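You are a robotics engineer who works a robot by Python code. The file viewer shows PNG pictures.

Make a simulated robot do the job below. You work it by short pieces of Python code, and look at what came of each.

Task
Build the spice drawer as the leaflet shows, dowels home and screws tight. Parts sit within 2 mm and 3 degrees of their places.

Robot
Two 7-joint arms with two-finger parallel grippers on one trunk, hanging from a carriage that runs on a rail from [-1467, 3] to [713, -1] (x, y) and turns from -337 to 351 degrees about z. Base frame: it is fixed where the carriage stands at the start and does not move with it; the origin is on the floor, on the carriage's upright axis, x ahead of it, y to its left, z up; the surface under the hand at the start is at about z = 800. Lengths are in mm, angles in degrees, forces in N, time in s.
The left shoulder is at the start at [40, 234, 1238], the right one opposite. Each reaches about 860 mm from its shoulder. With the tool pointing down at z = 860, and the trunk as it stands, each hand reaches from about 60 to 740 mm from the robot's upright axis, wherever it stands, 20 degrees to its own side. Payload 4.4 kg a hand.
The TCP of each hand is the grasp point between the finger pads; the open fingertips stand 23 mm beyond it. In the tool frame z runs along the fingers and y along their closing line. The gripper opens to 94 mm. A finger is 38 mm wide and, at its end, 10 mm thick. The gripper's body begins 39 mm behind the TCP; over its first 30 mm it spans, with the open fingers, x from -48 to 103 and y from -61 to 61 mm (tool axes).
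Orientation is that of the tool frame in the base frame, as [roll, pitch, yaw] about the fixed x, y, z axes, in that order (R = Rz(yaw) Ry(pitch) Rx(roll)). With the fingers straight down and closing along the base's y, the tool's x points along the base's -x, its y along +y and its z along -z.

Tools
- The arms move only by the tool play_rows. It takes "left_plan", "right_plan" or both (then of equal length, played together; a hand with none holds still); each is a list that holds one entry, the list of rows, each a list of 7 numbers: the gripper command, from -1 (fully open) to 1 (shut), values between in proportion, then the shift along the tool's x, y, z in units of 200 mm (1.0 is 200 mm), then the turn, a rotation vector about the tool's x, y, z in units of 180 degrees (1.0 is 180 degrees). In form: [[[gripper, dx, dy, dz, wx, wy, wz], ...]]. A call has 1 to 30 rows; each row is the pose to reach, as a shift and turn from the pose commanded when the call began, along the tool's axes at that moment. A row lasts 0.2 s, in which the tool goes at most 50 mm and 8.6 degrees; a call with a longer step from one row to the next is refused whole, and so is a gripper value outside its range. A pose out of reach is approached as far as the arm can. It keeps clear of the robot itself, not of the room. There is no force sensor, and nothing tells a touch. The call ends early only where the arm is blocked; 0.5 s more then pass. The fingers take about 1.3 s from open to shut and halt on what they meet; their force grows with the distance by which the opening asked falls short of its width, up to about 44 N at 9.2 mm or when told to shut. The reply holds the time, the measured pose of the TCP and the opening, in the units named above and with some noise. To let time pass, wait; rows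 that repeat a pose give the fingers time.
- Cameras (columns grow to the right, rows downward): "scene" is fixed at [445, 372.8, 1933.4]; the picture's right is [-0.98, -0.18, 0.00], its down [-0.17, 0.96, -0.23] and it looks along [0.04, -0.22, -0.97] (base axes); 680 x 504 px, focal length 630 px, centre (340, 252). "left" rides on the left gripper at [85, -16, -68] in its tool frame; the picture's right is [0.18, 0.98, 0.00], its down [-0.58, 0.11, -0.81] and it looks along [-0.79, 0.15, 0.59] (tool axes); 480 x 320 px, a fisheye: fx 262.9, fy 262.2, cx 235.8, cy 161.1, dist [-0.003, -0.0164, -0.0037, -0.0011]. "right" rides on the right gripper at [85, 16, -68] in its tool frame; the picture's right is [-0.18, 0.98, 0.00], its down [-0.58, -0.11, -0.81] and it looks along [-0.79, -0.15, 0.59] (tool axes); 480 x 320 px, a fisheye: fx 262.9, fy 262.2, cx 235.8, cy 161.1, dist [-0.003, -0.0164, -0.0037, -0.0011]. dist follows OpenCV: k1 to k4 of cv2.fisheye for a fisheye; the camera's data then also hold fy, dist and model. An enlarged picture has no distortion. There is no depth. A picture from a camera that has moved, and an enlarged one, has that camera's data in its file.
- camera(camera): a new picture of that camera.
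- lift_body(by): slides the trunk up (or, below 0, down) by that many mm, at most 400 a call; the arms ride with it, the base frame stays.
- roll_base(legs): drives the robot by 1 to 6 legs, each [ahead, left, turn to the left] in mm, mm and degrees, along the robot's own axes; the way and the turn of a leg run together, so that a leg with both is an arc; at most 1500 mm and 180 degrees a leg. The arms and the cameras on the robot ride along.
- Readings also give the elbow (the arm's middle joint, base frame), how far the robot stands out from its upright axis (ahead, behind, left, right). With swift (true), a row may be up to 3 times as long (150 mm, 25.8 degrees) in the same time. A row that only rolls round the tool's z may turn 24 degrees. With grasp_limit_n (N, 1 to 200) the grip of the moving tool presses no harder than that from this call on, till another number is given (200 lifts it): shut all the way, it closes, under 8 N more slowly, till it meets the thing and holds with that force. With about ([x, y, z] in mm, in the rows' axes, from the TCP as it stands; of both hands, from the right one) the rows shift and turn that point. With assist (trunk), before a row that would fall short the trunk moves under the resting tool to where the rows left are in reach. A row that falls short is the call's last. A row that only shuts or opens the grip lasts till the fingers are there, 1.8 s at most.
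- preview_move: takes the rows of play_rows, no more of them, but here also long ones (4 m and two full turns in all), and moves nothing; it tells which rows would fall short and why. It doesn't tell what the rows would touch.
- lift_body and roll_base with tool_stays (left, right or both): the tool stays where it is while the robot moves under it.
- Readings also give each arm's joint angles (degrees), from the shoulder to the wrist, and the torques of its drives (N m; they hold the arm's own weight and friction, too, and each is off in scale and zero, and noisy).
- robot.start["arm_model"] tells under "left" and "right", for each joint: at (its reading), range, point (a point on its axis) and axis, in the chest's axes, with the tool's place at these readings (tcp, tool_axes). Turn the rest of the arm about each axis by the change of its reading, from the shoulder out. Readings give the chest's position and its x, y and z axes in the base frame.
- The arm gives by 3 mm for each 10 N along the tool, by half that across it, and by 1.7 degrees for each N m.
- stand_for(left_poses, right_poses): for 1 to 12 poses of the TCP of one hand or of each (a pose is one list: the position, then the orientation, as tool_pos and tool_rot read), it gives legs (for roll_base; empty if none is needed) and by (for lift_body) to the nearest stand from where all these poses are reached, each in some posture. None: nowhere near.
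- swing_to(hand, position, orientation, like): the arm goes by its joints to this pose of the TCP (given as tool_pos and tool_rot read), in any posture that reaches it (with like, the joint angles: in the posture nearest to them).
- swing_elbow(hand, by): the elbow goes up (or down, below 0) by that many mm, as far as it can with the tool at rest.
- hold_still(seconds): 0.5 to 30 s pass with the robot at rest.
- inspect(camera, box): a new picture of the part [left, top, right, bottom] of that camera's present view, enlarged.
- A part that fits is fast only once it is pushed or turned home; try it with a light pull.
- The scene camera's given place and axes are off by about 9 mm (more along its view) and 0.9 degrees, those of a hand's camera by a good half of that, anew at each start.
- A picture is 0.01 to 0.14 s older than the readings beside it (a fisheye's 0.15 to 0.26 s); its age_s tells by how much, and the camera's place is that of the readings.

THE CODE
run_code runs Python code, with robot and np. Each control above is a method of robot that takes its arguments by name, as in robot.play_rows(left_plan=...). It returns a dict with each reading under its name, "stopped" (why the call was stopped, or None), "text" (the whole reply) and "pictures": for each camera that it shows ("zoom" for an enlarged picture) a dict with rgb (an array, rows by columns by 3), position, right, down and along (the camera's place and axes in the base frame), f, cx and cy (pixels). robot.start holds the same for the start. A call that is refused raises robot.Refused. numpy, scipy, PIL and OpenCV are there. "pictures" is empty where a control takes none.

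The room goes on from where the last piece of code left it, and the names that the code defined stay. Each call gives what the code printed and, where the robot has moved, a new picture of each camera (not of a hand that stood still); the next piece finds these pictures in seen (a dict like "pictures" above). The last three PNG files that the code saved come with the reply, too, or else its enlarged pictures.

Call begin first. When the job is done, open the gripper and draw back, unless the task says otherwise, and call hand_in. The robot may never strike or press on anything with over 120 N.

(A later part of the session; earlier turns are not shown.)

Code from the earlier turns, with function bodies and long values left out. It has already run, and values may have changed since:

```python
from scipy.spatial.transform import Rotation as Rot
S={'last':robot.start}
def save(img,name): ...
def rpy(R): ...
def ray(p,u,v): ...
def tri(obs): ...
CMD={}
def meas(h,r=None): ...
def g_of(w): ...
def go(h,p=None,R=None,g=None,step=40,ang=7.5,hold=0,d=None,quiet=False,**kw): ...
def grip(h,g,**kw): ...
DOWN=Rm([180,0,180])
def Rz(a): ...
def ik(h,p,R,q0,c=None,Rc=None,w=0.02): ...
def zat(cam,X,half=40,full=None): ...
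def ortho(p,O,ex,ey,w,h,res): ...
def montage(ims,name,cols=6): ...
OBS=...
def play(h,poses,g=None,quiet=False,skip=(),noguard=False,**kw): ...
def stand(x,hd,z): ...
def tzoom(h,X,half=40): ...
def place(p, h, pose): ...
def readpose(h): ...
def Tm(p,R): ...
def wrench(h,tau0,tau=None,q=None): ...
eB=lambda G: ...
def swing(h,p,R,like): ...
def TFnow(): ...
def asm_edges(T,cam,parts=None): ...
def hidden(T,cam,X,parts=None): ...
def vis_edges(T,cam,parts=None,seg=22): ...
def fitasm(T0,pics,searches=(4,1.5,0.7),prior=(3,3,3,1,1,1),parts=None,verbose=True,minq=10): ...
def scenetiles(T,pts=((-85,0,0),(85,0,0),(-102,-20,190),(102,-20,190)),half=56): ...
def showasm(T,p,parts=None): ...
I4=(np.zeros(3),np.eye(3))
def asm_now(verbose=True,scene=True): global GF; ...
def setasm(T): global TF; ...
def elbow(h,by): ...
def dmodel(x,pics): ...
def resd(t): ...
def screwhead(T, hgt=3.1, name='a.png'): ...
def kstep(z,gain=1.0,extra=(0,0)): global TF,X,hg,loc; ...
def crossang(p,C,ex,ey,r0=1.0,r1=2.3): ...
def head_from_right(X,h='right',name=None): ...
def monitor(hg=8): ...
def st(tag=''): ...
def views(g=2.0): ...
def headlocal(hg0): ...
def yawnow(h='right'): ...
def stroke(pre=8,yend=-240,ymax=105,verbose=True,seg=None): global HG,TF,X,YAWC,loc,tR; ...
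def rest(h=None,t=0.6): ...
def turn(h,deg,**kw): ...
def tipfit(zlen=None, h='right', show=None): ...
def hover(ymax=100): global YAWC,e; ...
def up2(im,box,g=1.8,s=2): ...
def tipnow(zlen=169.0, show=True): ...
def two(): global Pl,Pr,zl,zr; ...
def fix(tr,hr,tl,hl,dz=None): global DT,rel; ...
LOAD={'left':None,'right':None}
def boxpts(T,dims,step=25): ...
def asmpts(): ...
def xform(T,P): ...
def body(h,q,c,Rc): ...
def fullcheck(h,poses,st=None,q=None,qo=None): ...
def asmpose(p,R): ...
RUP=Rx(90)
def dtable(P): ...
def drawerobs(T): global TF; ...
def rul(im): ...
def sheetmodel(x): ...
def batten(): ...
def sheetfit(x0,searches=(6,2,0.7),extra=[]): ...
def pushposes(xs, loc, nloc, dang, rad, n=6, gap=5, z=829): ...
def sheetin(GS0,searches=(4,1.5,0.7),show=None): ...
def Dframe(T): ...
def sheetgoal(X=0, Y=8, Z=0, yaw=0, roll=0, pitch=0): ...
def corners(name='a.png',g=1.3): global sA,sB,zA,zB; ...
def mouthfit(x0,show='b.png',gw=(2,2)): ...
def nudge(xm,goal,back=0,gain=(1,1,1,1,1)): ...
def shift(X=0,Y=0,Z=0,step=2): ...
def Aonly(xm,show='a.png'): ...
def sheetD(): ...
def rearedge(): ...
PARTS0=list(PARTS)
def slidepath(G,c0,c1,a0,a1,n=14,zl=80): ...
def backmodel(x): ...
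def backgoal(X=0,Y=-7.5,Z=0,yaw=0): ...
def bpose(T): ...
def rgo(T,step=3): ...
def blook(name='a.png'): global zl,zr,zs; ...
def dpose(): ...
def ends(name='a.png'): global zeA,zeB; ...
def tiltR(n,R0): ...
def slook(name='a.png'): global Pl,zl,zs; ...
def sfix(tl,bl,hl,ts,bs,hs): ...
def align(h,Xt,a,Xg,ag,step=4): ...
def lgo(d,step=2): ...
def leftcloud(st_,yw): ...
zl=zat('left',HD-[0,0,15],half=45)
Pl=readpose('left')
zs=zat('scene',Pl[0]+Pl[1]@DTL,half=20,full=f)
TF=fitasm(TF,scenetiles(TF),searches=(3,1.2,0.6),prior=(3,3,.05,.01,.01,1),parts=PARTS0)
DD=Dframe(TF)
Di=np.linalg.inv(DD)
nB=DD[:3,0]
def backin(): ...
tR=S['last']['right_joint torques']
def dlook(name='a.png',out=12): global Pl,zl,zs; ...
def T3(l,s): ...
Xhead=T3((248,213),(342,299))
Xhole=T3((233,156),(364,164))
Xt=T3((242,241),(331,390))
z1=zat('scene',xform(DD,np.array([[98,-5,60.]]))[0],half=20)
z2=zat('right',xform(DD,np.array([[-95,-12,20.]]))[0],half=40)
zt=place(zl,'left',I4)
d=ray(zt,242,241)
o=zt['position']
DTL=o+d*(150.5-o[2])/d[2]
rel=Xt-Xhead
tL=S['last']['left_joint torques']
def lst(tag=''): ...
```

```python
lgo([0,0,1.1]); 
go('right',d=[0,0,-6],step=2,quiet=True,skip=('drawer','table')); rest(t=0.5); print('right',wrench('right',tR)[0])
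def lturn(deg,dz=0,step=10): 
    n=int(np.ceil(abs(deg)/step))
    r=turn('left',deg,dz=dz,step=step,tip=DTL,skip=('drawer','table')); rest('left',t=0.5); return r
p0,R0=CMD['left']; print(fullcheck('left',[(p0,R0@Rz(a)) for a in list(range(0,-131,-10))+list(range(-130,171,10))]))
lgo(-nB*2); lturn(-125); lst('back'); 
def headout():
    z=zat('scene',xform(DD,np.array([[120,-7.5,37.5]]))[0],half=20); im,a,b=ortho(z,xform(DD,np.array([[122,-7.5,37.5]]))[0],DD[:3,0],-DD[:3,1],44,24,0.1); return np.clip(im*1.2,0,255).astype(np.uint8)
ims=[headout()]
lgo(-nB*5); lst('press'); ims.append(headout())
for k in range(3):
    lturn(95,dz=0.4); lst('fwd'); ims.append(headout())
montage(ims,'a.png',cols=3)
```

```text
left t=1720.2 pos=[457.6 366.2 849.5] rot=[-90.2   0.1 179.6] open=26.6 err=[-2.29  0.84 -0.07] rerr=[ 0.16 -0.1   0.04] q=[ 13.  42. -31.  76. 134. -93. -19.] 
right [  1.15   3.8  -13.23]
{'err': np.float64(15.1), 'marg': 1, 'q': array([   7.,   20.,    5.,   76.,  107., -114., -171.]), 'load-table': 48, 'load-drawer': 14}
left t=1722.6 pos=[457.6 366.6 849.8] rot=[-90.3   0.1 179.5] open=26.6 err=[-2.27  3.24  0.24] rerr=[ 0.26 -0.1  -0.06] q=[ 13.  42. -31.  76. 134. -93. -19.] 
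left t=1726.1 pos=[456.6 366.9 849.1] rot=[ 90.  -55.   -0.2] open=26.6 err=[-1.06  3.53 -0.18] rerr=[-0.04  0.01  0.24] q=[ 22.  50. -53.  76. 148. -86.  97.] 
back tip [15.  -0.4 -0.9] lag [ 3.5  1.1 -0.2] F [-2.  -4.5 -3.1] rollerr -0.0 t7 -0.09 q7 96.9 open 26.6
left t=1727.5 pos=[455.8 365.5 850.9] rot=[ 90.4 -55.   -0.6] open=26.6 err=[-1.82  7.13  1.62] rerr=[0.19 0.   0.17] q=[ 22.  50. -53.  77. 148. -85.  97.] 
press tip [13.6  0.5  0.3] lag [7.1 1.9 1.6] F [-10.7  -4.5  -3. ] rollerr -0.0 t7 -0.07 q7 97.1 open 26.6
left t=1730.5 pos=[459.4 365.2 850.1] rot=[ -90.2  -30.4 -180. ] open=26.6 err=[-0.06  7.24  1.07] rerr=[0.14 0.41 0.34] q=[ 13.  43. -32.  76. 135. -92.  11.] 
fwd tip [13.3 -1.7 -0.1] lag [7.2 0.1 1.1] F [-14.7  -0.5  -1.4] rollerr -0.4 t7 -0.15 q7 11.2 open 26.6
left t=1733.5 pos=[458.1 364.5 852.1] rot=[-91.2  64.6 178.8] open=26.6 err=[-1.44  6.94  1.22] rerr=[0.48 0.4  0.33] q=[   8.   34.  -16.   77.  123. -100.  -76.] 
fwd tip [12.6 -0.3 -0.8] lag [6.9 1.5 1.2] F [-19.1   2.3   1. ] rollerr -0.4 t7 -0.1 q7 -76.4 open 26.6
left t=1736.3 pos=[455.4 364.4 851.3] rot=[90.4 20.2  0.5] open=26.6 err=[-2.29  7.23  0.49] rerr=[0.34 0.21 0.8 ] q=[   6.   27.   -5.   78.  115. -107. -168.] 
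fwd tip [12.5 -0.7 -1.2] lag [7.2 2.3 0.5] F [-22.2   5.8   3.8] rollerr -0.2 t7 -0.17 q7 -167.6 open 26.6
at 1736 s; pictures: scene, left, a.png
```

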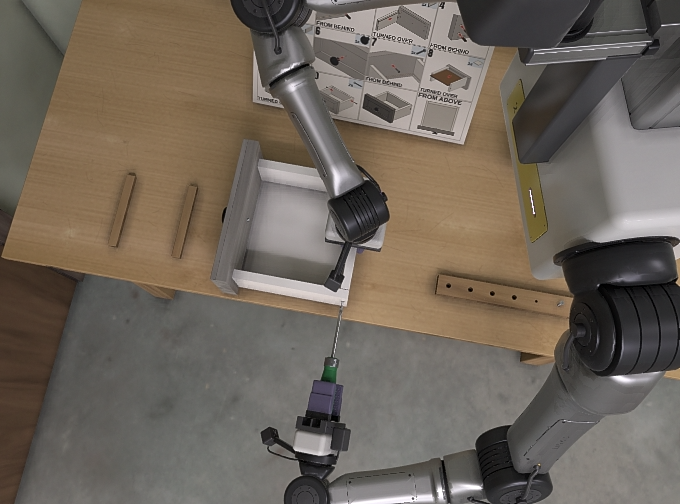

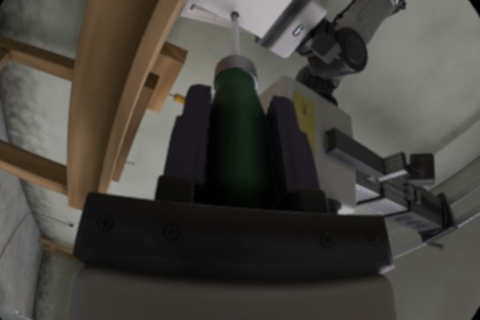

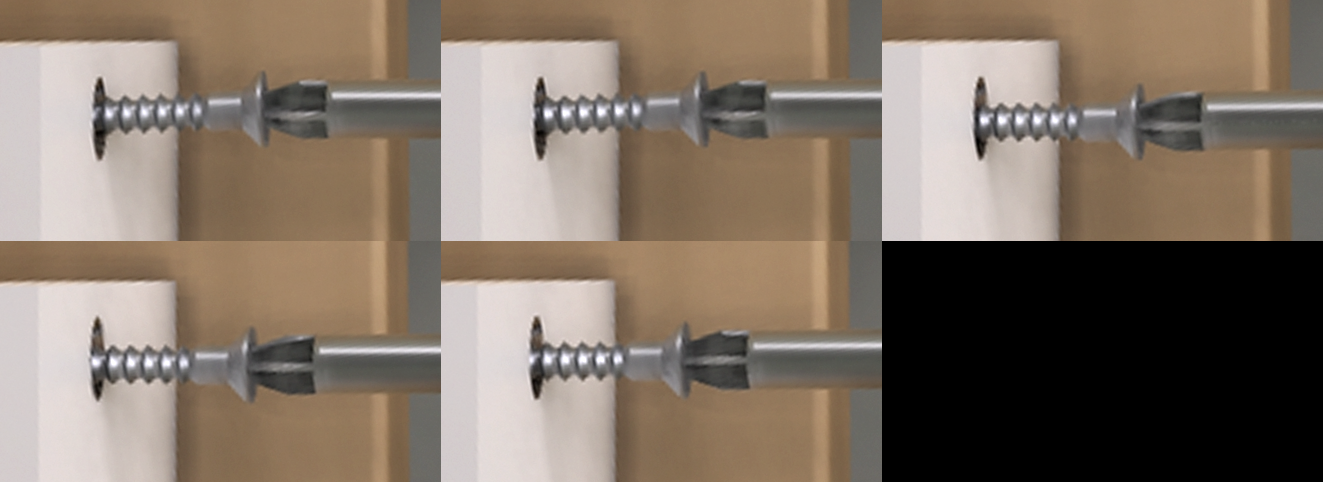

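```python
ROLL=160
def headpos():
    # distance of the head's face from the side's outer face, from the scene camera
    z=zat('scene',xform(DD,np.array([[118,-7.5,37.5]]))[0],half=20); im,a,b=ortho(z,xform(DD,np.array([[120,-7.5,37.5]]))[0],DD[:3,0],-DD[:3,1],40,20,0.1); return np.clip(im*1.2,0,255).astype(np.uint8)
ims=[headpos()]
lturn(-140); ROLL-=140; lst('rev'); ims.append(headpos())
lturn(-150); ROLL-=150; lst('rev'); ims.append(headpos())
montage(ims,'a.png',cols=1)
```

```text
left t=1740.1 pos=[459.6 364.6 850.6] rot=[-90.3  20.  179.4] open=26.6 err=[-0.3   7.45  0.61] rerr=[ 0.25  0.   -0.06] q=[ 11.  40. -27.  77. 132. -94. -37.] 
rev tip [12.7 -0.4 -0.8] lag [7.4 0.4 0.6] F [-15.2   1.5   0.9] rollerr -0.0 t7 0.02 q7 -36.7 open 26.6
left t=1744.0 pos=[457.1 364.6 850.8] rot=[ 90.3 -49.8  -0.4] open=26.6 err=[-0.46  7.43  1.43] rerr=[0.16 0.2  0.27] q=[ 23.  51. -55.  77. 149. -84. 102.] 
rev tip [12.7 -1.1  0.2] lag [7.4 0.5 1.4] F [-9.4 -5.  -4.8] rollerr -0.2 t7 -0.06 q7 101.6 open 26.6
at 1744 s; pictures: scene, left, a.png
```

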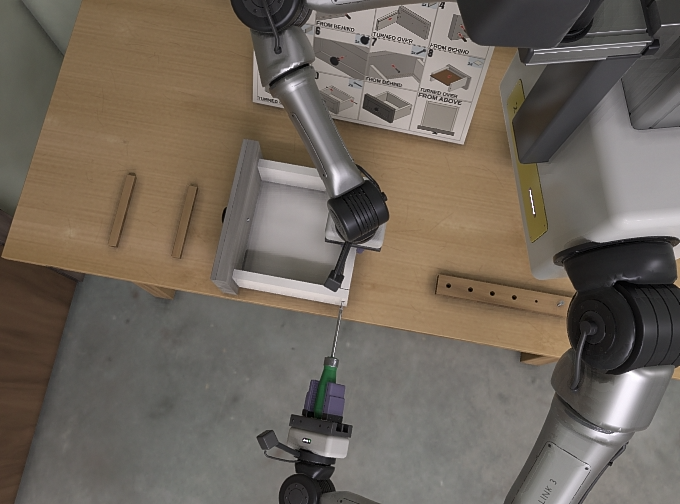

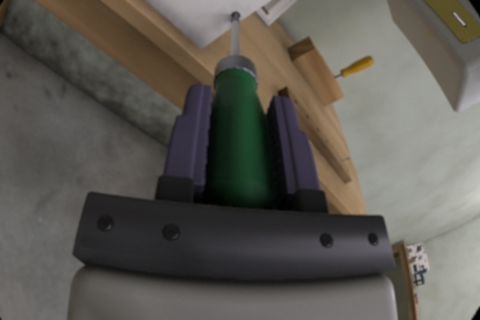

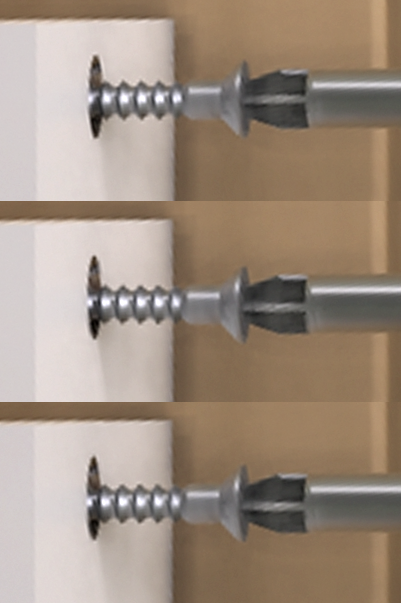

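```python
def lread():
    p,R=meas('left'); tip=xform(Di,(p+R@DTL)[None])[0]-[SGN*110.15,-7.5,37.5]; return tip[0]*SGN,(p-CMD['left'][0])@nB,-(S['last']['left_joint torques'][6]+0.04)
SGN=1
def lstroke(lag=8,fwd=260,rev=True):
    global ROLL
    d0,l0,_=lread()
    if abs(l0-lag)>1.2: lgo(-nB*np.clip(lag-l0,-3,3)*0.8)
    a=min(fwd,130-ROLL); lturn(a,dz=1.8*a/360,step=13); ROLL+=a; lst('fwd'); im=headpos(); r=lread()
    if rev: lturn(-130-ROLL,step=20); ROLL=-130
    return im,r
import io,contextlib
def quietly(f,*a,**k):
    s=io.StringIO()
    with contextlib.redirect_stdout(s): r=f(*a,**k)
    print('\n'.join(l for l in s.getvalue().splitlines() if not l.startswith('left t=')))
    return r
ims=[]
for k in range(4):
    im,(d_,l_,t_)=quietly(lstroke,8); ims.append(im)
    if t_>0.4 or t_<0.02: break
montage(ims,'a.png',cols=2)
```

```text
fwd tip [10.5 -0.1 -1.5] lag [6.5 1.4 0.5] F [-21.1   4.9   4.3] rollerr -0.4 t7 -0.19 q7 -139.1 open 26.6
fwd tip [10.2 -0.2 -2.4] lag [ 7.5  1.3 -0.6] F [-20.5   4.3   2.7] rollerr -0.3 t7 -0.24 q7 -139.1 open 26.6
fwd tip [ 8.1  0.3 -0.2] lag [7.9 2.1 2. ] F [-22.9   3.6   2.8] rollerr -0.2 t7 -0.18 q7 -138.6 open 26.6
fwd tip [ 7.   0.1 -2. ] lag [8.1 1.4 0.3] F [-21.4   0.9  -0.4] rollerr -0.5 t7 -0.31 q7 -138.5 open 26.6
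at 1779 s; pictures: scene, left, a.png
```

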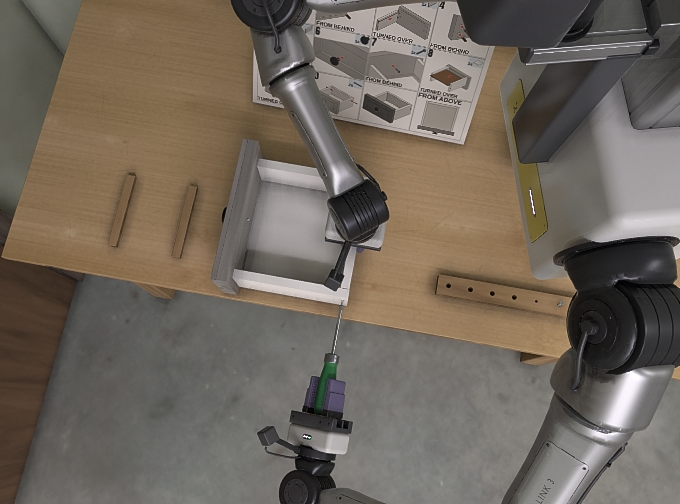

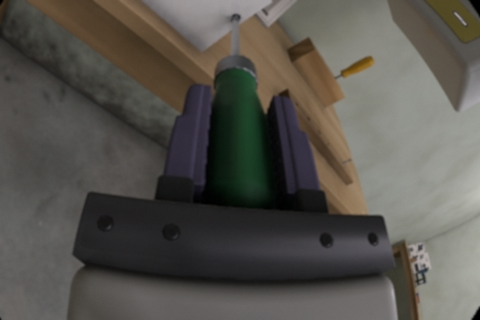

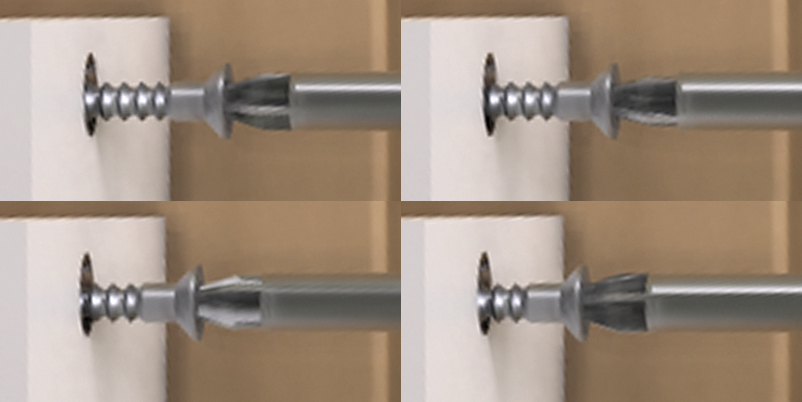

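```python
ims=[]
for k in range(4):
    im,(d_,l_,t_)=quietly(lstroke,9); ims.append(im)
    if t_>0.45 or t_<0.05: break
z1=zat('scene',xform(DD,np.array([[98,-5,60.]]))[0],half=20)
save(np.hstack([np.pad(np.vstack([np.hstack(ims[:2]),np.hstack(ims[2:4])]) if len(ims)==4 else ims[-1],((0,0),(0,0),(0,0)))[:400],z1['rgb'][50:450,100:580]]) if len(ims)==4 else ims[-1],'a.png')
```

```text
fwd tip [ 5.4 -0.5 -1.2] lag [9.1 1.6 1.1] F [-25.1   5.6   2.7] rollerr -0.6 t7 -0.31 q7 -138.6 open 26.6
fwd tip [ 3.6 -0.9 -1.1] lag [8.6 1.3 0.1] F [-25.5   5.8   3.3] rollerr -0.5 t7 -0.3 q7 -138.6 open 26.6
fwd tip [ 2.4 -0.  -2. ] lag [8.7 1.5 0.2] F [-24.5   4.    1.8] rollerr -0.8 t7 -0.34 q7 -138.5 open 26.6
fwd tip [ 0.4 -0.5 -1.7] lag [ 8.   0.7 -0.4] F [-25.9   4.6   3.4] rollerr -0.8 t7 -0.35 q7 -138.2 open 26.6
at 1814 s; pictures: scene, left, a.png
```

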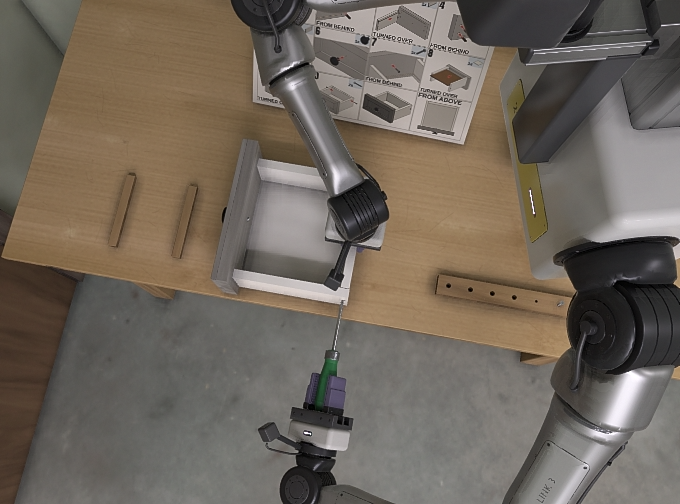

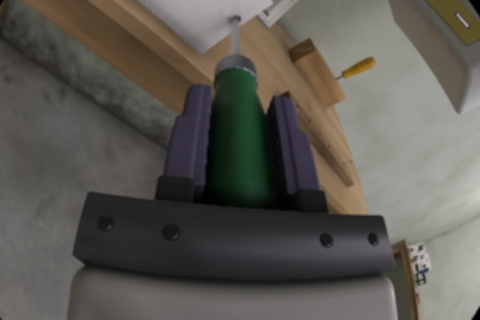

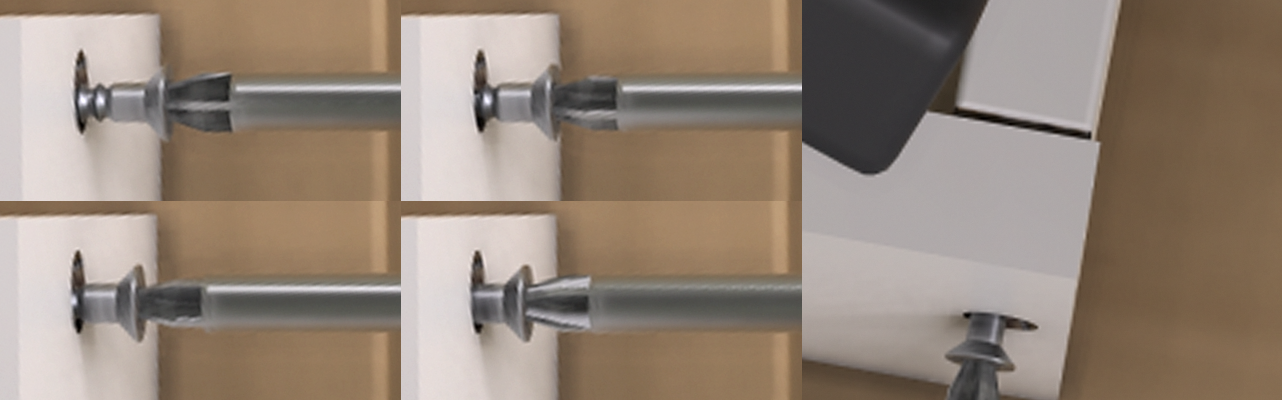

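```python
go('right',d=[-0.8,1.5,-2.5],step=2,quiet=True,skip=('drawer','table')); rest(t=0.5); print('right',wrench('right',tR)[0])
ims=[]
for k in range(3):
    im,(d_,l_,t_)=quietly(lstroke,10.5); ims.append(im)
    if t_>0.48 or t_<0.05: break
z1=zat('scene',xform(DD,np.array([[98,-5,60.]]))[0],half=20)
montage([np.vstack(ims),z1['rgb']],'a.png')
```

```text
right [  1.48  20.79 -19.33]
fwd tip [-0.3 -0.2 -1.6] lag [ 9.6  1.6 -0.3] F [-27.5   3.2   1.5] rollerr -1.0 t7 -0.38 q7 -138.4 open 26.6
fwd tip [-2.  -0.6 -0.8] lag [9.2 0.5 0. ] F [-26.8   0.5   0.5] rollerr -0.7 t7 -0.45 q7 -138.4 open 26.6
fwd tip [-2.3  1.6 -0.6] lag [10.2  2.9  0.7] F [-29.6   2.3   1.5] rollerr -0.7 t7 -0.39 q7 -137.2 open 26.6
at 1841 s; pictures: scene, left, a.png
```

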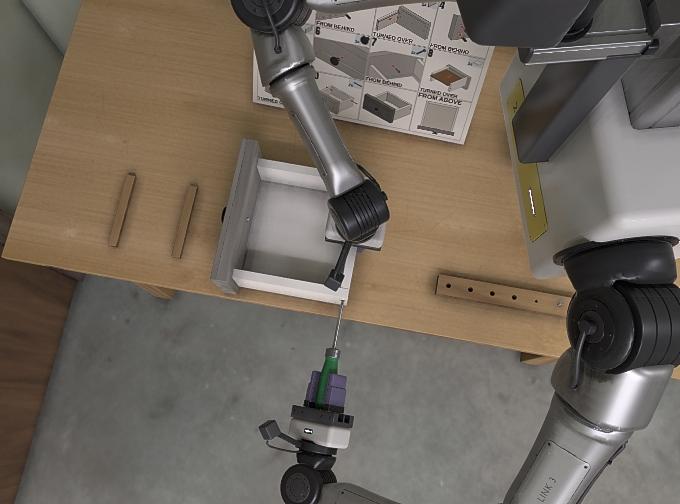

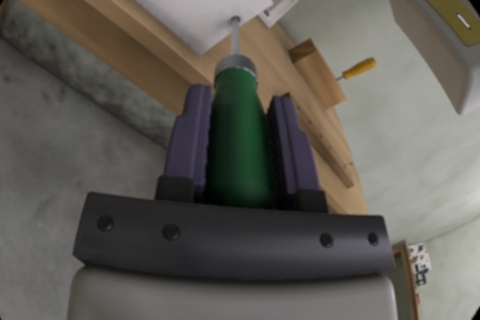

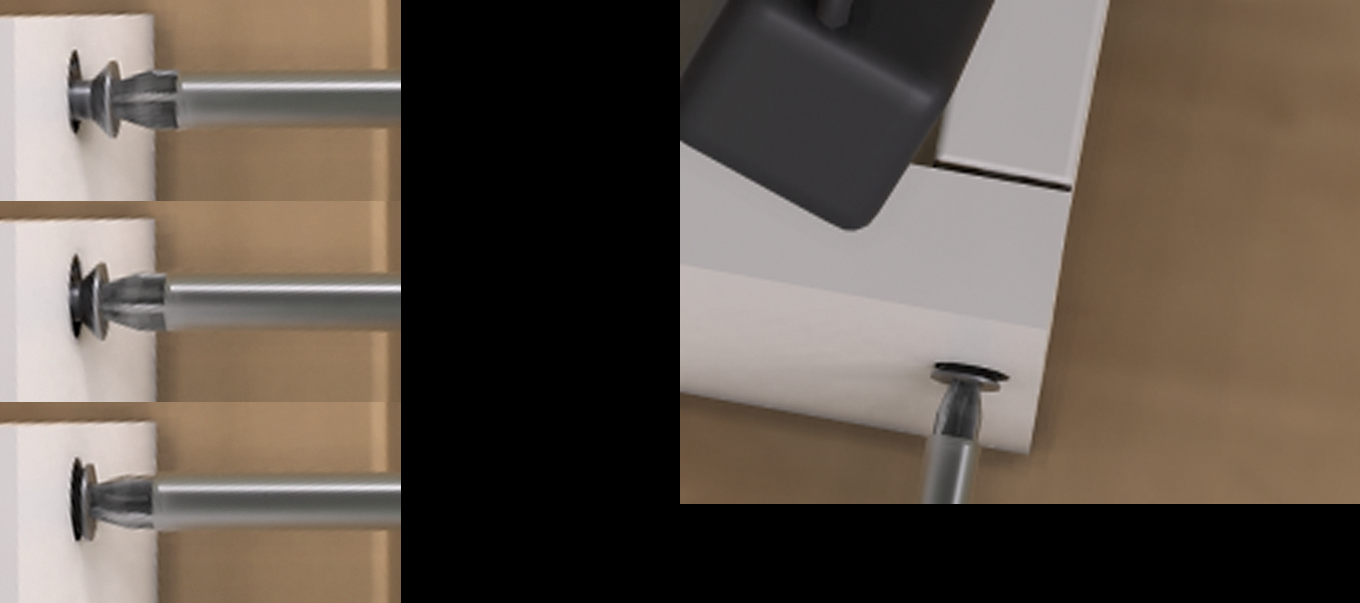

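```python
TOT=0; LOG=[]
def lseg(a,lag=12,step=8):
    global ROLL,TOT
    d0,l0,_=lread()
    if abs(l0-lag)>1.3: lgo(-nB*np.clip(lag-l0,-3,3)*0.8)
    if ROLL+a>131: lturn(-130-ROLL,step=20); ROLL=-130
    lturn(a,dz=1.8*a/360*0.7,step=step); ROLL+=a; TOT+=a; lst(f'{TOT}'); ts=[lread()[2]]
    for k in range(2): rest('left',t=0.5); ts.append(lread()[2])
    LOG.append((TOT,round(np.mean(ts),2))); return np.mean(ts)
ims=[]
for k in range(8):
    t_=quietly(lseg,52); ims.append(headpos()[30:170,:200])
    if t_>0.55 or t_<0.1: break
print(LOG); z1=zat('scene',xform(DD,np.array([[98,-5,60.]]))[0],half=20)
montage(ims,'b.png',cols=4); save(z1['rgb'],'a.png')
```

```text
52 tip [-2.5 -2.2  0.7] lag [12.1 -0.4  1.3] F [-21.7  -3.6  -3.8] rollerr -0.7 t7 -0.45 q7 55.1 open 26.6
104 tip [-3.1 -0.4 -0.2] lag [11.7  1.7  0.5] F [-26.   -0.6  -2.2] rollerr -0.7 t7 -0.42 q7 7.8 open 26.6
156 tip [-4.2 -0.9 -0.4] lag [10.8  0.4  1. ] F [-27.8   0.7  -1.3] rollerr -0.8 t7 -0.43 q7 -39.6 open 26.6
208 tip [-2.   0.3 -0.2] lag [13.2  1.3  0.5] F [-31.3   2.8   1.1] rollerr -1.2 t7 -0.46 q7 -87.7 open 26.6
260 tip [-3.9 -0.7 -1.2] lag [11.4  1.3  0. ] F [-33.1   4.5   2.8] rollerr -0.8 t7 -0.36 q7 -136.7 open 26.6
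312 tip [-5.  -0.8 -0.1] lag [10.5  0.8  1.3] F [-22.8  -3.9  -3.6] rollerr -0.6 t7 -0.39 q7 55.4 open 26.6
364 tip [-5.2 -0.7 -0.7] lag [11.7  0.6  0.4] F [-25.4   0.1  -1.4] rollerr -0.9 t7 -0.35 q7 8.2 open 26.6
416 tip [-4.3  1.9 -0.4] lag [12.8  3.1  0.8] F [-27.3   0.2  -2. ] rollerr -1.0 t7 -0.42 q7 -39.4 open 26.6
[(52, np.float64(0.39)), (104, np.float64(0.39)), (156, np.float64(0.41)), (208, np.float64(0.41)), (260, np.float64(0.35)), (312, np.float64(0.36)), (364, np.float64(0.33)), (416, np.float64(0.4))]
at 1872 s; pictures: scene, left, b.png, a.png
```

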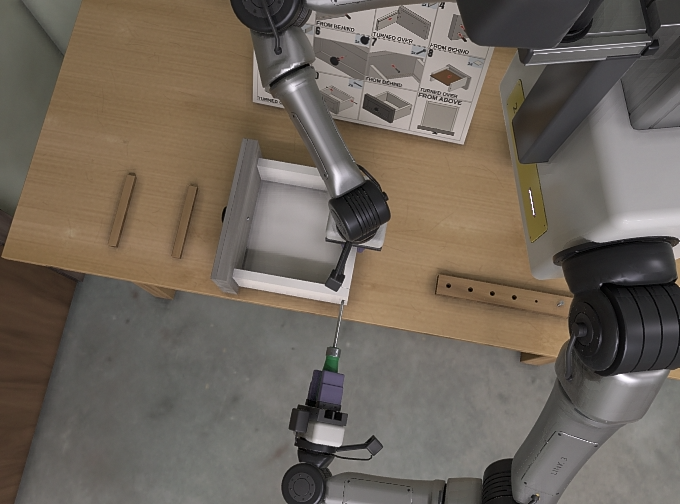

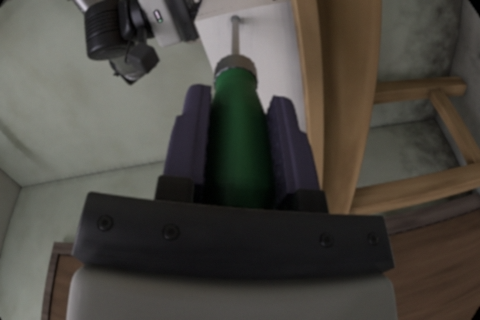

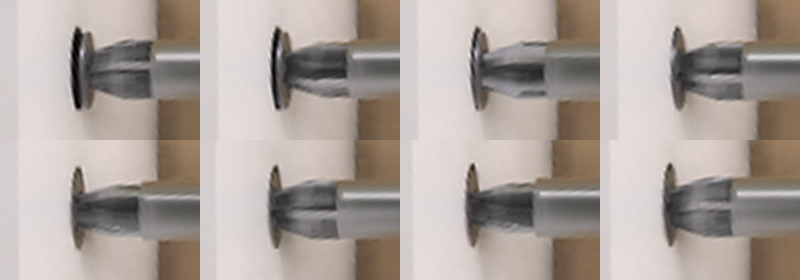

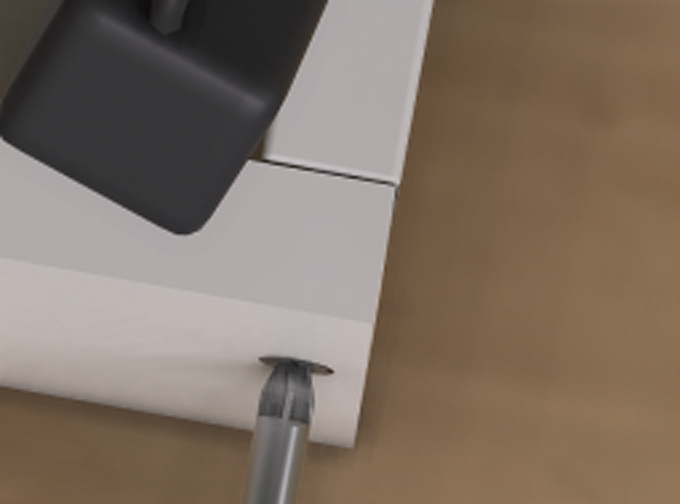

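```python
for k in range(9):
    t_=quietly(lseg,25,13,5)
    if t_>0.72 or t_<0.15: break
print(LOG[8:]); z1=zat('scene',xform(DD,np.array([[98,-5,60.]]))[0],half=20); zt=tzoom('left',DTL,20)
montage([z1['rgb'],np.clip(zt['rgb']*1.3,0,255).astype(np.uint8)],'a.png')
```

```text
441 tip [-4.4  1.9 -0.2] lag [12.8  2.9  0.5] F [-30.    1.3  -0.6] rollerr -1.5 t7 -0.82 q7 -61.8 open 26.6
[(441, np.float64(0.77))]
at 1875 s; pictures: scene, left, a.png
```

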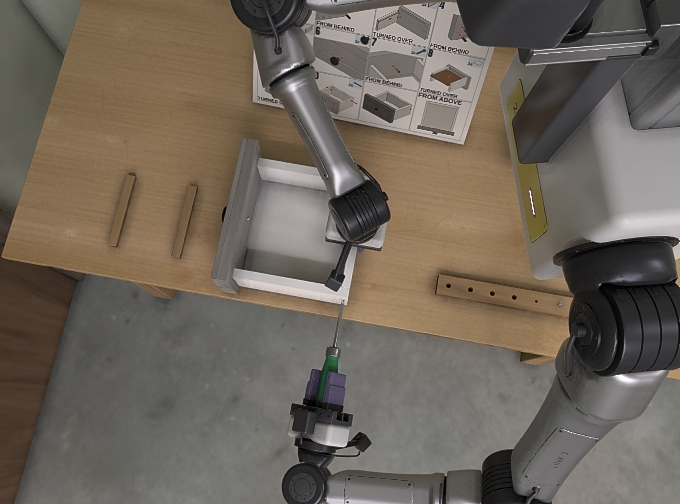

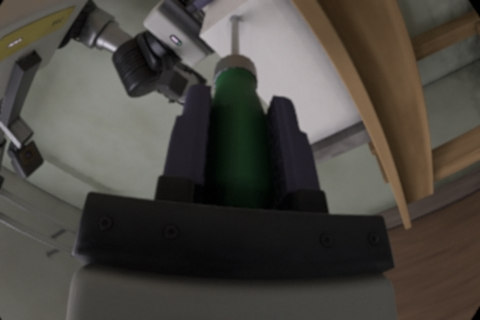

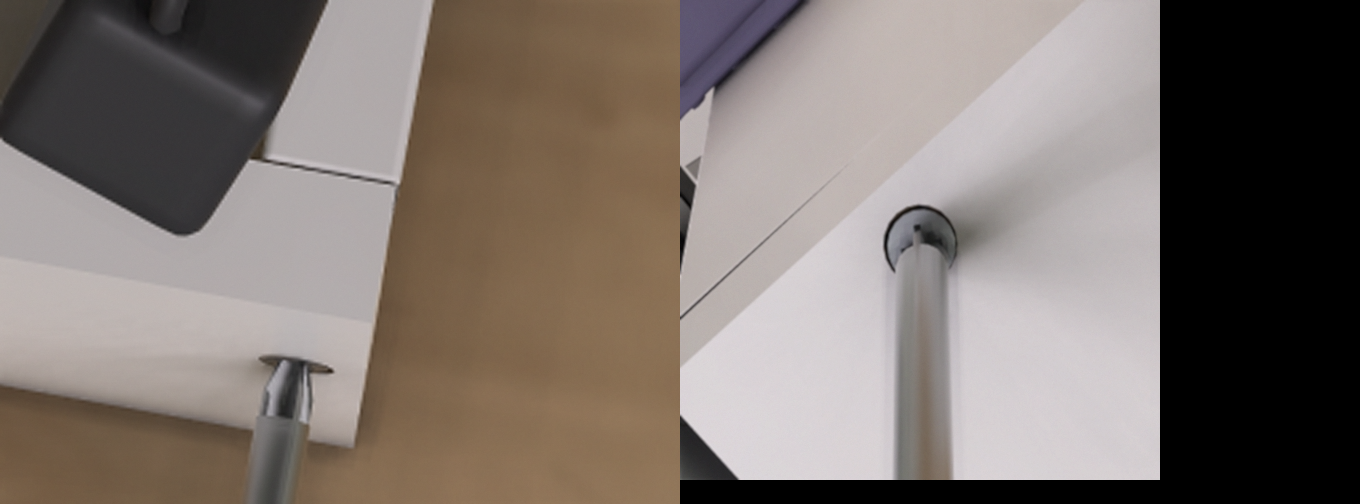

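```python
go('right',d=[0,1.0,0],step=2,quiet=True,skip=('drawer','table'))
lgo(-nB*2.5); lst('press')
for k in range(5):
    t_=quietly(lseg,4,15,2)
    if t_>0.9 or t_<0.5: break
print(LOG[8:]); z1=zat('scene',xform(DD,np.array([[98,-5,60.]]))[0],half=20); zt=tzoom('left',DTL,20)
montage([z1['rgb'],np.clip(zt['rgb']*1.3,0,255).astype(np.uint8)],'a.png')
```

```text
left t=1876.3 pos=[457.  347.4 851.3] rot=[-90.2  49.5 179.4] open=26.6 err=[-2.54 15.17  0.68] rerr=[ 0.11  1.5  -0.  ] q=[  8.  35. -19.  79. 125. -96. -62.] 
press tip [-4.5  1.8 -0.3] lag [15.2  2.7  0.7] F [-32.9  -0.1  -0.7] rollerr -1.5 t7 -0.77 q7 -61.9 open 26.6
445 tip [-5.  -0.3 -1.2] lag [14.7  1.   0.1] F [-32.9   1.5   0.4] rollerr -1.8 t7 -0.9 q7 -65.2 open 26.7
449 tip [-5.7 -0.1 -0.6] lag [14.   0.7 -0.4] F [-33.7   2.7   0.3] rollerr -2.1 t7 -1.06 q7 -68.8 open 26.7
[(441, np.float64(0.77)), (445, np.float64(0.84)), (449, np.float64(0.94))]
at 1881 s; pictures: scene, left, a.png
```

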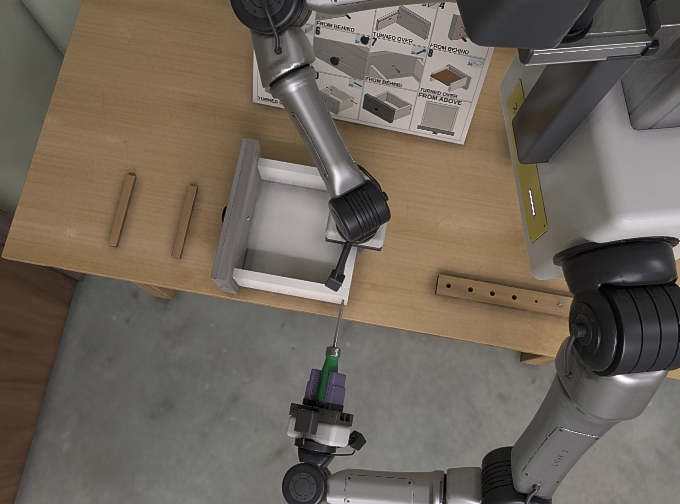

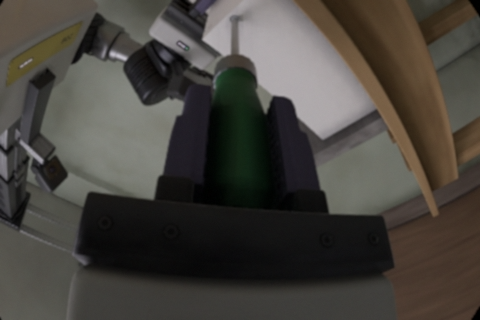

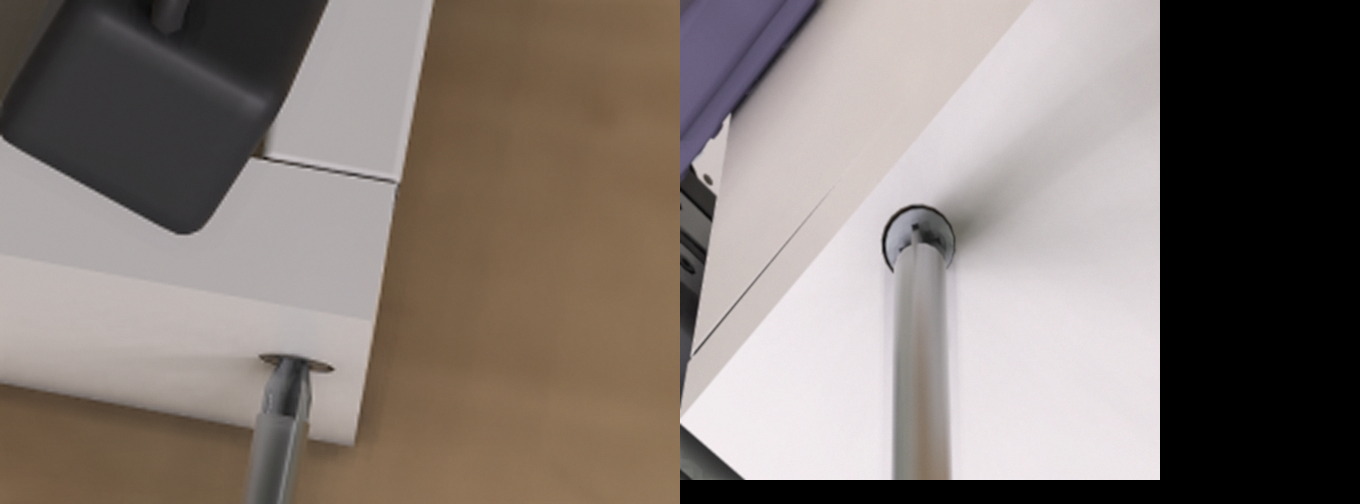

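```python
lturn(-6,step=3); ROLL-=6
lgo(nB*8,step=2); go('right',d=[0,-2.5,4],step=2,quiet=True,skip=('drawer','table')); lgo(nB*50,step=6)
go('right',d=[0,0,4],step=2,quiet=True,skip=('drawer','table')); rest(t=0.5)
lturn(-ROLL,step=15); ROLL=0
grip('right',g_of(36),skip=('drawer','table')); rest(t=0.5)
go('right',d=[0,0,70],step=8,quiet=True,skip=('drawer','table')); go('right',[660,60,1060],step=30,quiet=True); rest(t=0.5)
TF=fitasm(TF,scenetiles(TF),searches=(4,1.2,0.6),prior=(3,3,.05,.01,.01,1),parts=PARTS0); DD=Dframe(TF); Di=np.linalg.inv(DD); drawerobs(TF); print(TF[:3,3],rpy(TF[:3,:3])); ends()
```

```text
left t=1881.7 pos=[460.2 346.4 851.1] rot=[-90.2  53.3 179.1] open=26.7 err=[ 0.69 14.2   0.44] rerr=[ 0.08 -0.3  -0.3 ] q=[  8.  35. -19.  79. 124. -97. -65.] 
left t=1883.3 pos=[459.7 345.7 850. ] rot=[-89.9  53.2 179.4] open=26.7 err=[ 0.13  5.5  -0.67] rerr=[-0.1  -0.19 -0.24] q=[  8.  35. -19.  79. 125. -97. -65.] 
left t=1887.6 pos=[458.7 389.2 850.2] rot=[-90.1  53.2 179.5] open=26.7 err=[-1.26 -1.   -0.5 ] rerr=[ 0.02 -0.19  0.02] q=[  11.   37.  -18.   72.  126. -102.  -68.] 
left t=1890.8 pos=[458.7 390.5 848.3] rot=[-89.9  -0.1 179.6] open=26.7 err=[-1.38  0.3  -1.28] rerr=[-0.14  0.11  0.04] q=[ 14.  41. -28.  72. 133. -98. -19.] 
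right t=1891.6 pos=[454.5  91.  870.6] rot=[-179.8   -0.1   89.2] open=35.6 err=[-1.29 -0.25  1.  ] rerr=[ 0.07  0.2  -0.06] q=[  79.   10. -119.  116. -115.   68.   40.] 
asm fit [ 0.   -1.08  0.01 -0.    0.   -0.15] n 211 inl 186 sd [0.03 0.04 0.05 0.01 0.01 0.02]
[648.19  88.69 863.43] [ 90.01   0.04 -90.59]
B: side end, back rear, back front (np.float64(0.53), np.float64(0.38), np.float64(-14.5))  A: (np.float64(0.29), np.float64(0.63), np.float64(-14.52))
at 1897 s; pictures: scene, right, left, a.png
```

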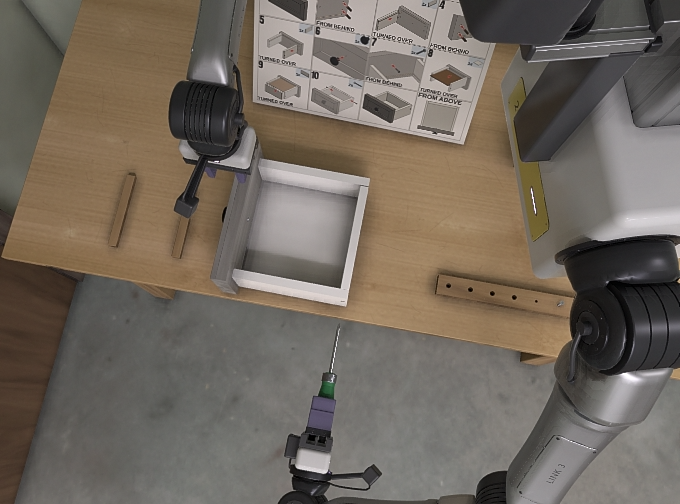

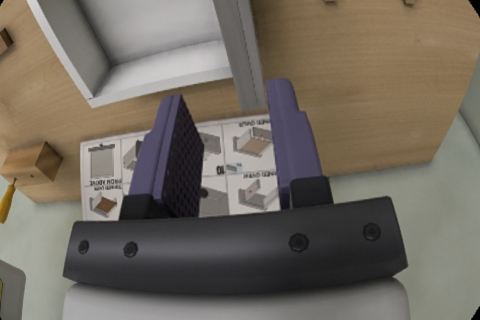

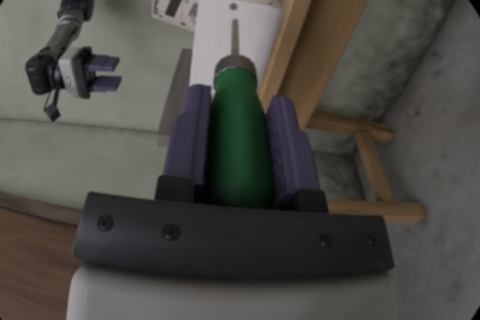

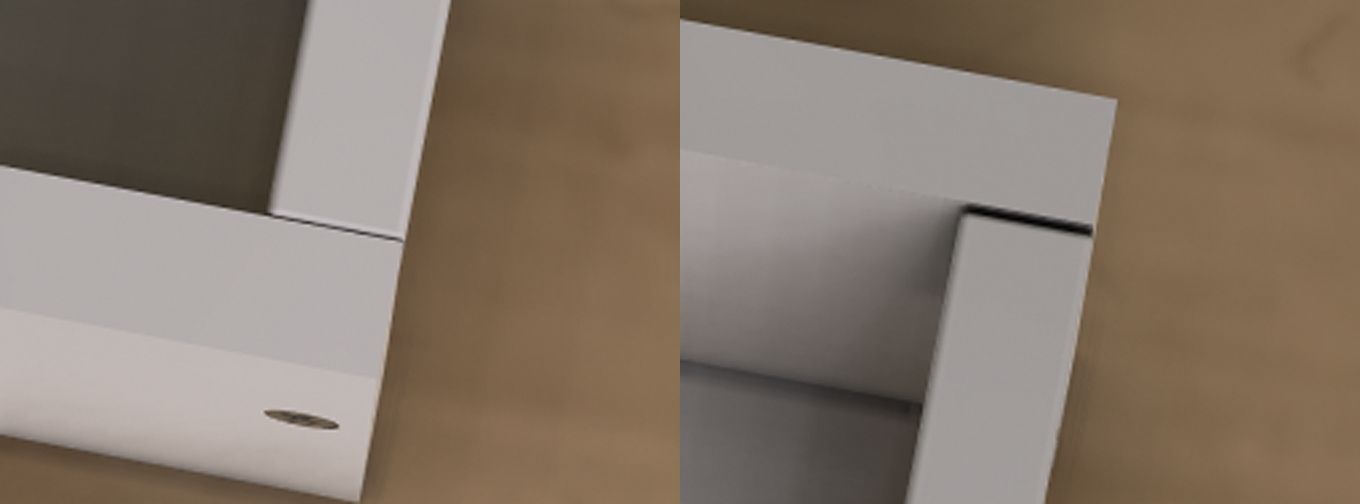

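```python
go('left',[430,470,960],step=30,quiet=True); rest('left',t=0.5)
dr=OBS.pop('drawer'); c0=xform(TF,np.array([[0,0,80.]]))[0][:2]; a0=rpy(TF[:3,:3])[2]%360
pg=xform(DD,np.array([[0,-213.2,0]]))[0]; pg[2]=925
def plan180(psi,sg):
    Rg=DD[:3,:3]@Rz(psi)@DOWN; G_=np.linalg.inv(Tm(pg,Rg))@TF; am=a0+sg*90; a1=270+sg*180
    return Rg,G_,slidepath(G_,c0,(530,75),a0,am,n=20)+slidepath(G_,(530,75),(500,88),am,a1,n=20)
for st_ in ((157,15,1250),(40,15,1300),(0,20,1330)):
  for psi in (-180,0):
    for sg in (1,-1):
        Rg,G_,P_=plan180(psi,sg); LOAD['right']=xform(G_,asmpts()); c,Rc=stand(*st_); q=np.array(S['last']['right_joint angles'])
        if psi==0: q[6]+=180*(1 if q[6]<0 else -1)
        q,e=ik('right',pg,Rg,q,c,Rc); r=fullcheck('right',P_,st=st_,q=q); print(st_,psi,sg,np.round(q[6]),r)
LOAD['right']=None; OBS['drawer']=dr
```

```text
left t=1899.0 pos=[428.3 469.9 957.8] rot=[-89.9  -0.1 179.6] open=26.6 err=[-1.7 -0.1 -2.2] rerr=[-0.14  0.11  0.04] q=[  11.   55.  -21.   82.  145. -101.  -11.] 
(157, 15, 1250) -180 1 1.0 {'err': np.float64(0.1), 'marg': 18, 'q': array([  93.,    1., -124.,  126., -109.,   61., -127.]), 'load-leaflet': 68, 'load-table': 1, 'load-trunk': 55}
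(157, 15, 1250) -180 -1 1.0 {'err': np.float64(83.0), 'marg': 1, 'q': array([  18.,    3.,  -59.,  127., -158.,  114.,  171.]), 'arm-wall': 21, 'arm-leaflet': -61, 'arm-table': 35, 'load-leaflet': 67, 'load-table': 0, 'load-load': 54, 'load-own': 61, 'load-trunk': 62}
(157, 15, 1250) 0 1 -171.0 {'err': np.float64(434.1), 'marg': 1, 'q': array([ 130.,  -22., -146.,  123., -163.,   -4., -171.]), 'load-leaflet': 35, 'load-table': 0, 'load-load': 50, 'load-trunk': 20}
(157, 15, 1250) 0 -1 -171.0 {'err': np.float64(10.8), 'marg': 1, 'q': array([  70.,   11., -104.,  126., -116.,   87.,   42.]), 'arm-wall': 42, 'arm-leaflet': 49, 'load-leaflet': 67, 'load-table': 1, 'load-trunk': 62}
(40, 15, 1300) -180 1 -25.0 {'err': np.float64(0.1), 'marg': 20, 'q': array([  87.,   11., -124.,  109., -106.,   59., -152.]), 'load-leaflet': 68, 'load-table': 1}
(40, 15, 1300) -180 -1 -25.0 {'err': np.float64(0.2), 'marg': 1, 'q': array([  29.,   12.,  -57.,  109., -147.,  113.,  171.]), 'arm-wall': 29, 'arm-leaflet': -28, 'load-leaflet': 67, 'load-table': 1, 'load-own': 66}
(40, 15, 1300) 0 1 -171.0 {'err': np.float64(543.4), 'marg': 1, 'q': array([ 105.,   -8., -146.,  109.,  -90.,   30., -171.]), 'load-leaflet': 63, 'load-table': 0}
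(40, 15, 1300) 0 -1 -171.0 {'err': np.float64(101.5), 'marg': 1, 'q': array([  70.,   19., -104.,  109., -115.,   78.,   20.]), 'arm-wall': 33, 'arm-leaflet': 53, 'load-leaflet': 67, 'load-table': 0}
(0, 20, 1330) -180 1 -33.0 {'err': np.float64(0.2), 'marg': 16, 'q': array([  84.,   17., -125.,  104., -107.,   56., -156.]), 'load-leaflet': 68, 'load-table': 1}
(0, 20, 1330) -180 -1 -33.0 {'err': np.float64(0.2), 'marg': 1, 'q': array([  31.,   18.,  -56.,  104., -143.,  105.,  171.]), 'arm-wall': 43, 'arm-leaflet': -9, 'load-leaflet': 67, 'load-table': 1}
(0, 20, 1330) 0 1 -171.0 {'err': np.float64(564.5), 'marg': 1, 'q': array([ 100.,    0., -146.,  104.,  -90.,   33., -171.]), 'load-table': 0}
(0, 20, 1330) 0 -1 -171.0 {'err': np.float64(126.7), 'marg': 1, 'q': array([  67.,   25., -103.,  104., -117.,   75.,   16.]), 'arm-wall': 42, 'arm-leaflet': 67, 'load-leaflet': 67, 'load-table': 0}
at 1899 s; pictures: scene, left
```

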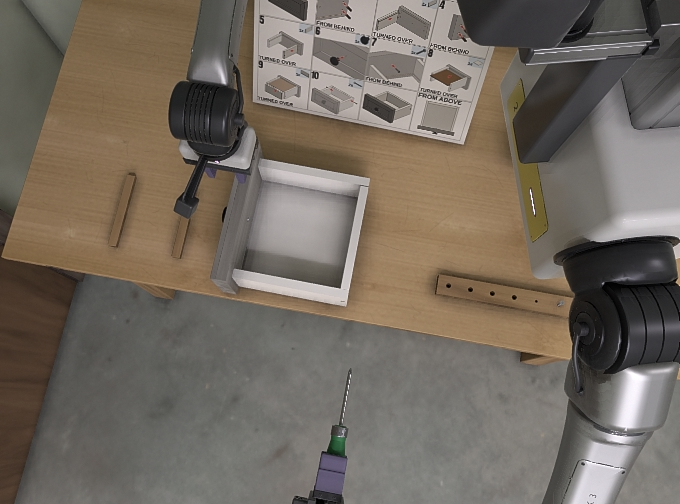

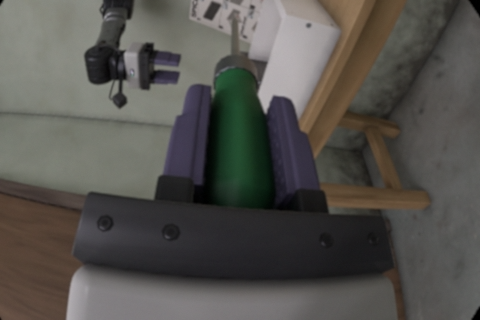

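```python
Rg,G_,P_=plan180(-180,1)
go('right',pg+[0,0,45],Rg,g=g_of(55),step=25,quiet=True,skip=('drawer',)); rest(t=0.5); go('right',pg,step=8,skip=('drawer',)); rest(t=0.5)
grip('right',1.0,skip=('drawer',)); rest(t=0.5); assert 25<S['last']['right_opening']<28
GR_D=np.linalg.inv(Tm(*readpose('right')))@TF
OBS.pop('drawer'); P_=[(p+[0,0,0.3],R) for p,R in P_]
play('right',P_[:20]); play('right',P_[20:]); rest(t=0.6)
grip('right',g_of(55)); rest(t=0.5); T0=Tm(*readpose('right'))@GR_D; T0=Tm(np.r_[T0[:2,3],863.4],Rz(rpy(T0[:3,:3])[2])@RUP)
go('right',d=[0,0,60],step=10,quiet=True); go('right',[600,130,1120],Rz(0)@DOWN,step=30,quiet=True); rest(t=0.5)
TF=fitasm(T0,scenetiles(T0),searches=(4,1.5,0.7),prior=(3,3,.1,.01,.01,1),parts=PARTS0); print(TF[:3,3],rpy(TF[:3,:3])); DD=Dframe(TF); Di=np.linalg.inv(DD); drawerobs(TF)
```

```text
right t=1902.4 pos=[659.6  88.8 924.9] rot=[-179.9   -0.1   89.2] open=54.5 err=[-1.8   0.22 -0.1 ] rerr=[ 0.06  0.1  -0.21] q=[  86.   19. -112.   93.  -95.   67.    2.] 
right t=1904.0 pos=[660.3  89.2 925.3] rot=[-179.9   -0.1   89.2] open=26.5 err=[-1.1   0.62  0.3 ] rerr=[ 0.06  0.1  -0.21] q=[  86.   19. -112.   93.  -95.   67.    2.] 
right t=1908.9 pos=[529.7 168.8 925.4] rot=[-179.9   -0.1  179.3] open=26.5 err=[-1.19  0.59  0.1 ] rerr=[-0.1   0.1  -0.11] q=[  87.    4. -114.  101.  -98.   67.  -65.] 
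right t=1913.5 pos=[405.7  88.1 923.4] rot=[-179.9   -0.1  -90.4] open=26.5 err=[-1.09  0.17 -1.9 ] rerr=[-0.1 -0.1 -0.4] q=[  94.    1. -124.  127. -108.   61. -124.] 
right t=1915.0 pos=[405.7  88.1 923.3] rot=[-179.9   -0.1  -90. ] open=54.8 err=[-1.09  0.17 -2.  ] rerr=[-0.1 -0.1  0. ] q=[  94.    1. -124.  127. -108.   61. -125.] 
asm fit [-0.92  0.57  1.02  0.    0.94 -0.72] n 186 inl 135 sd [0.05 0.09 0.4  0.01 0.05 0.02]
[417.88  89.28 864.42] [90.94 -0.   89.56]
at 1921 s; pictures: scene, right, 5226_zoom.png, 5227_zoom.png, 5228_zoom.png
```

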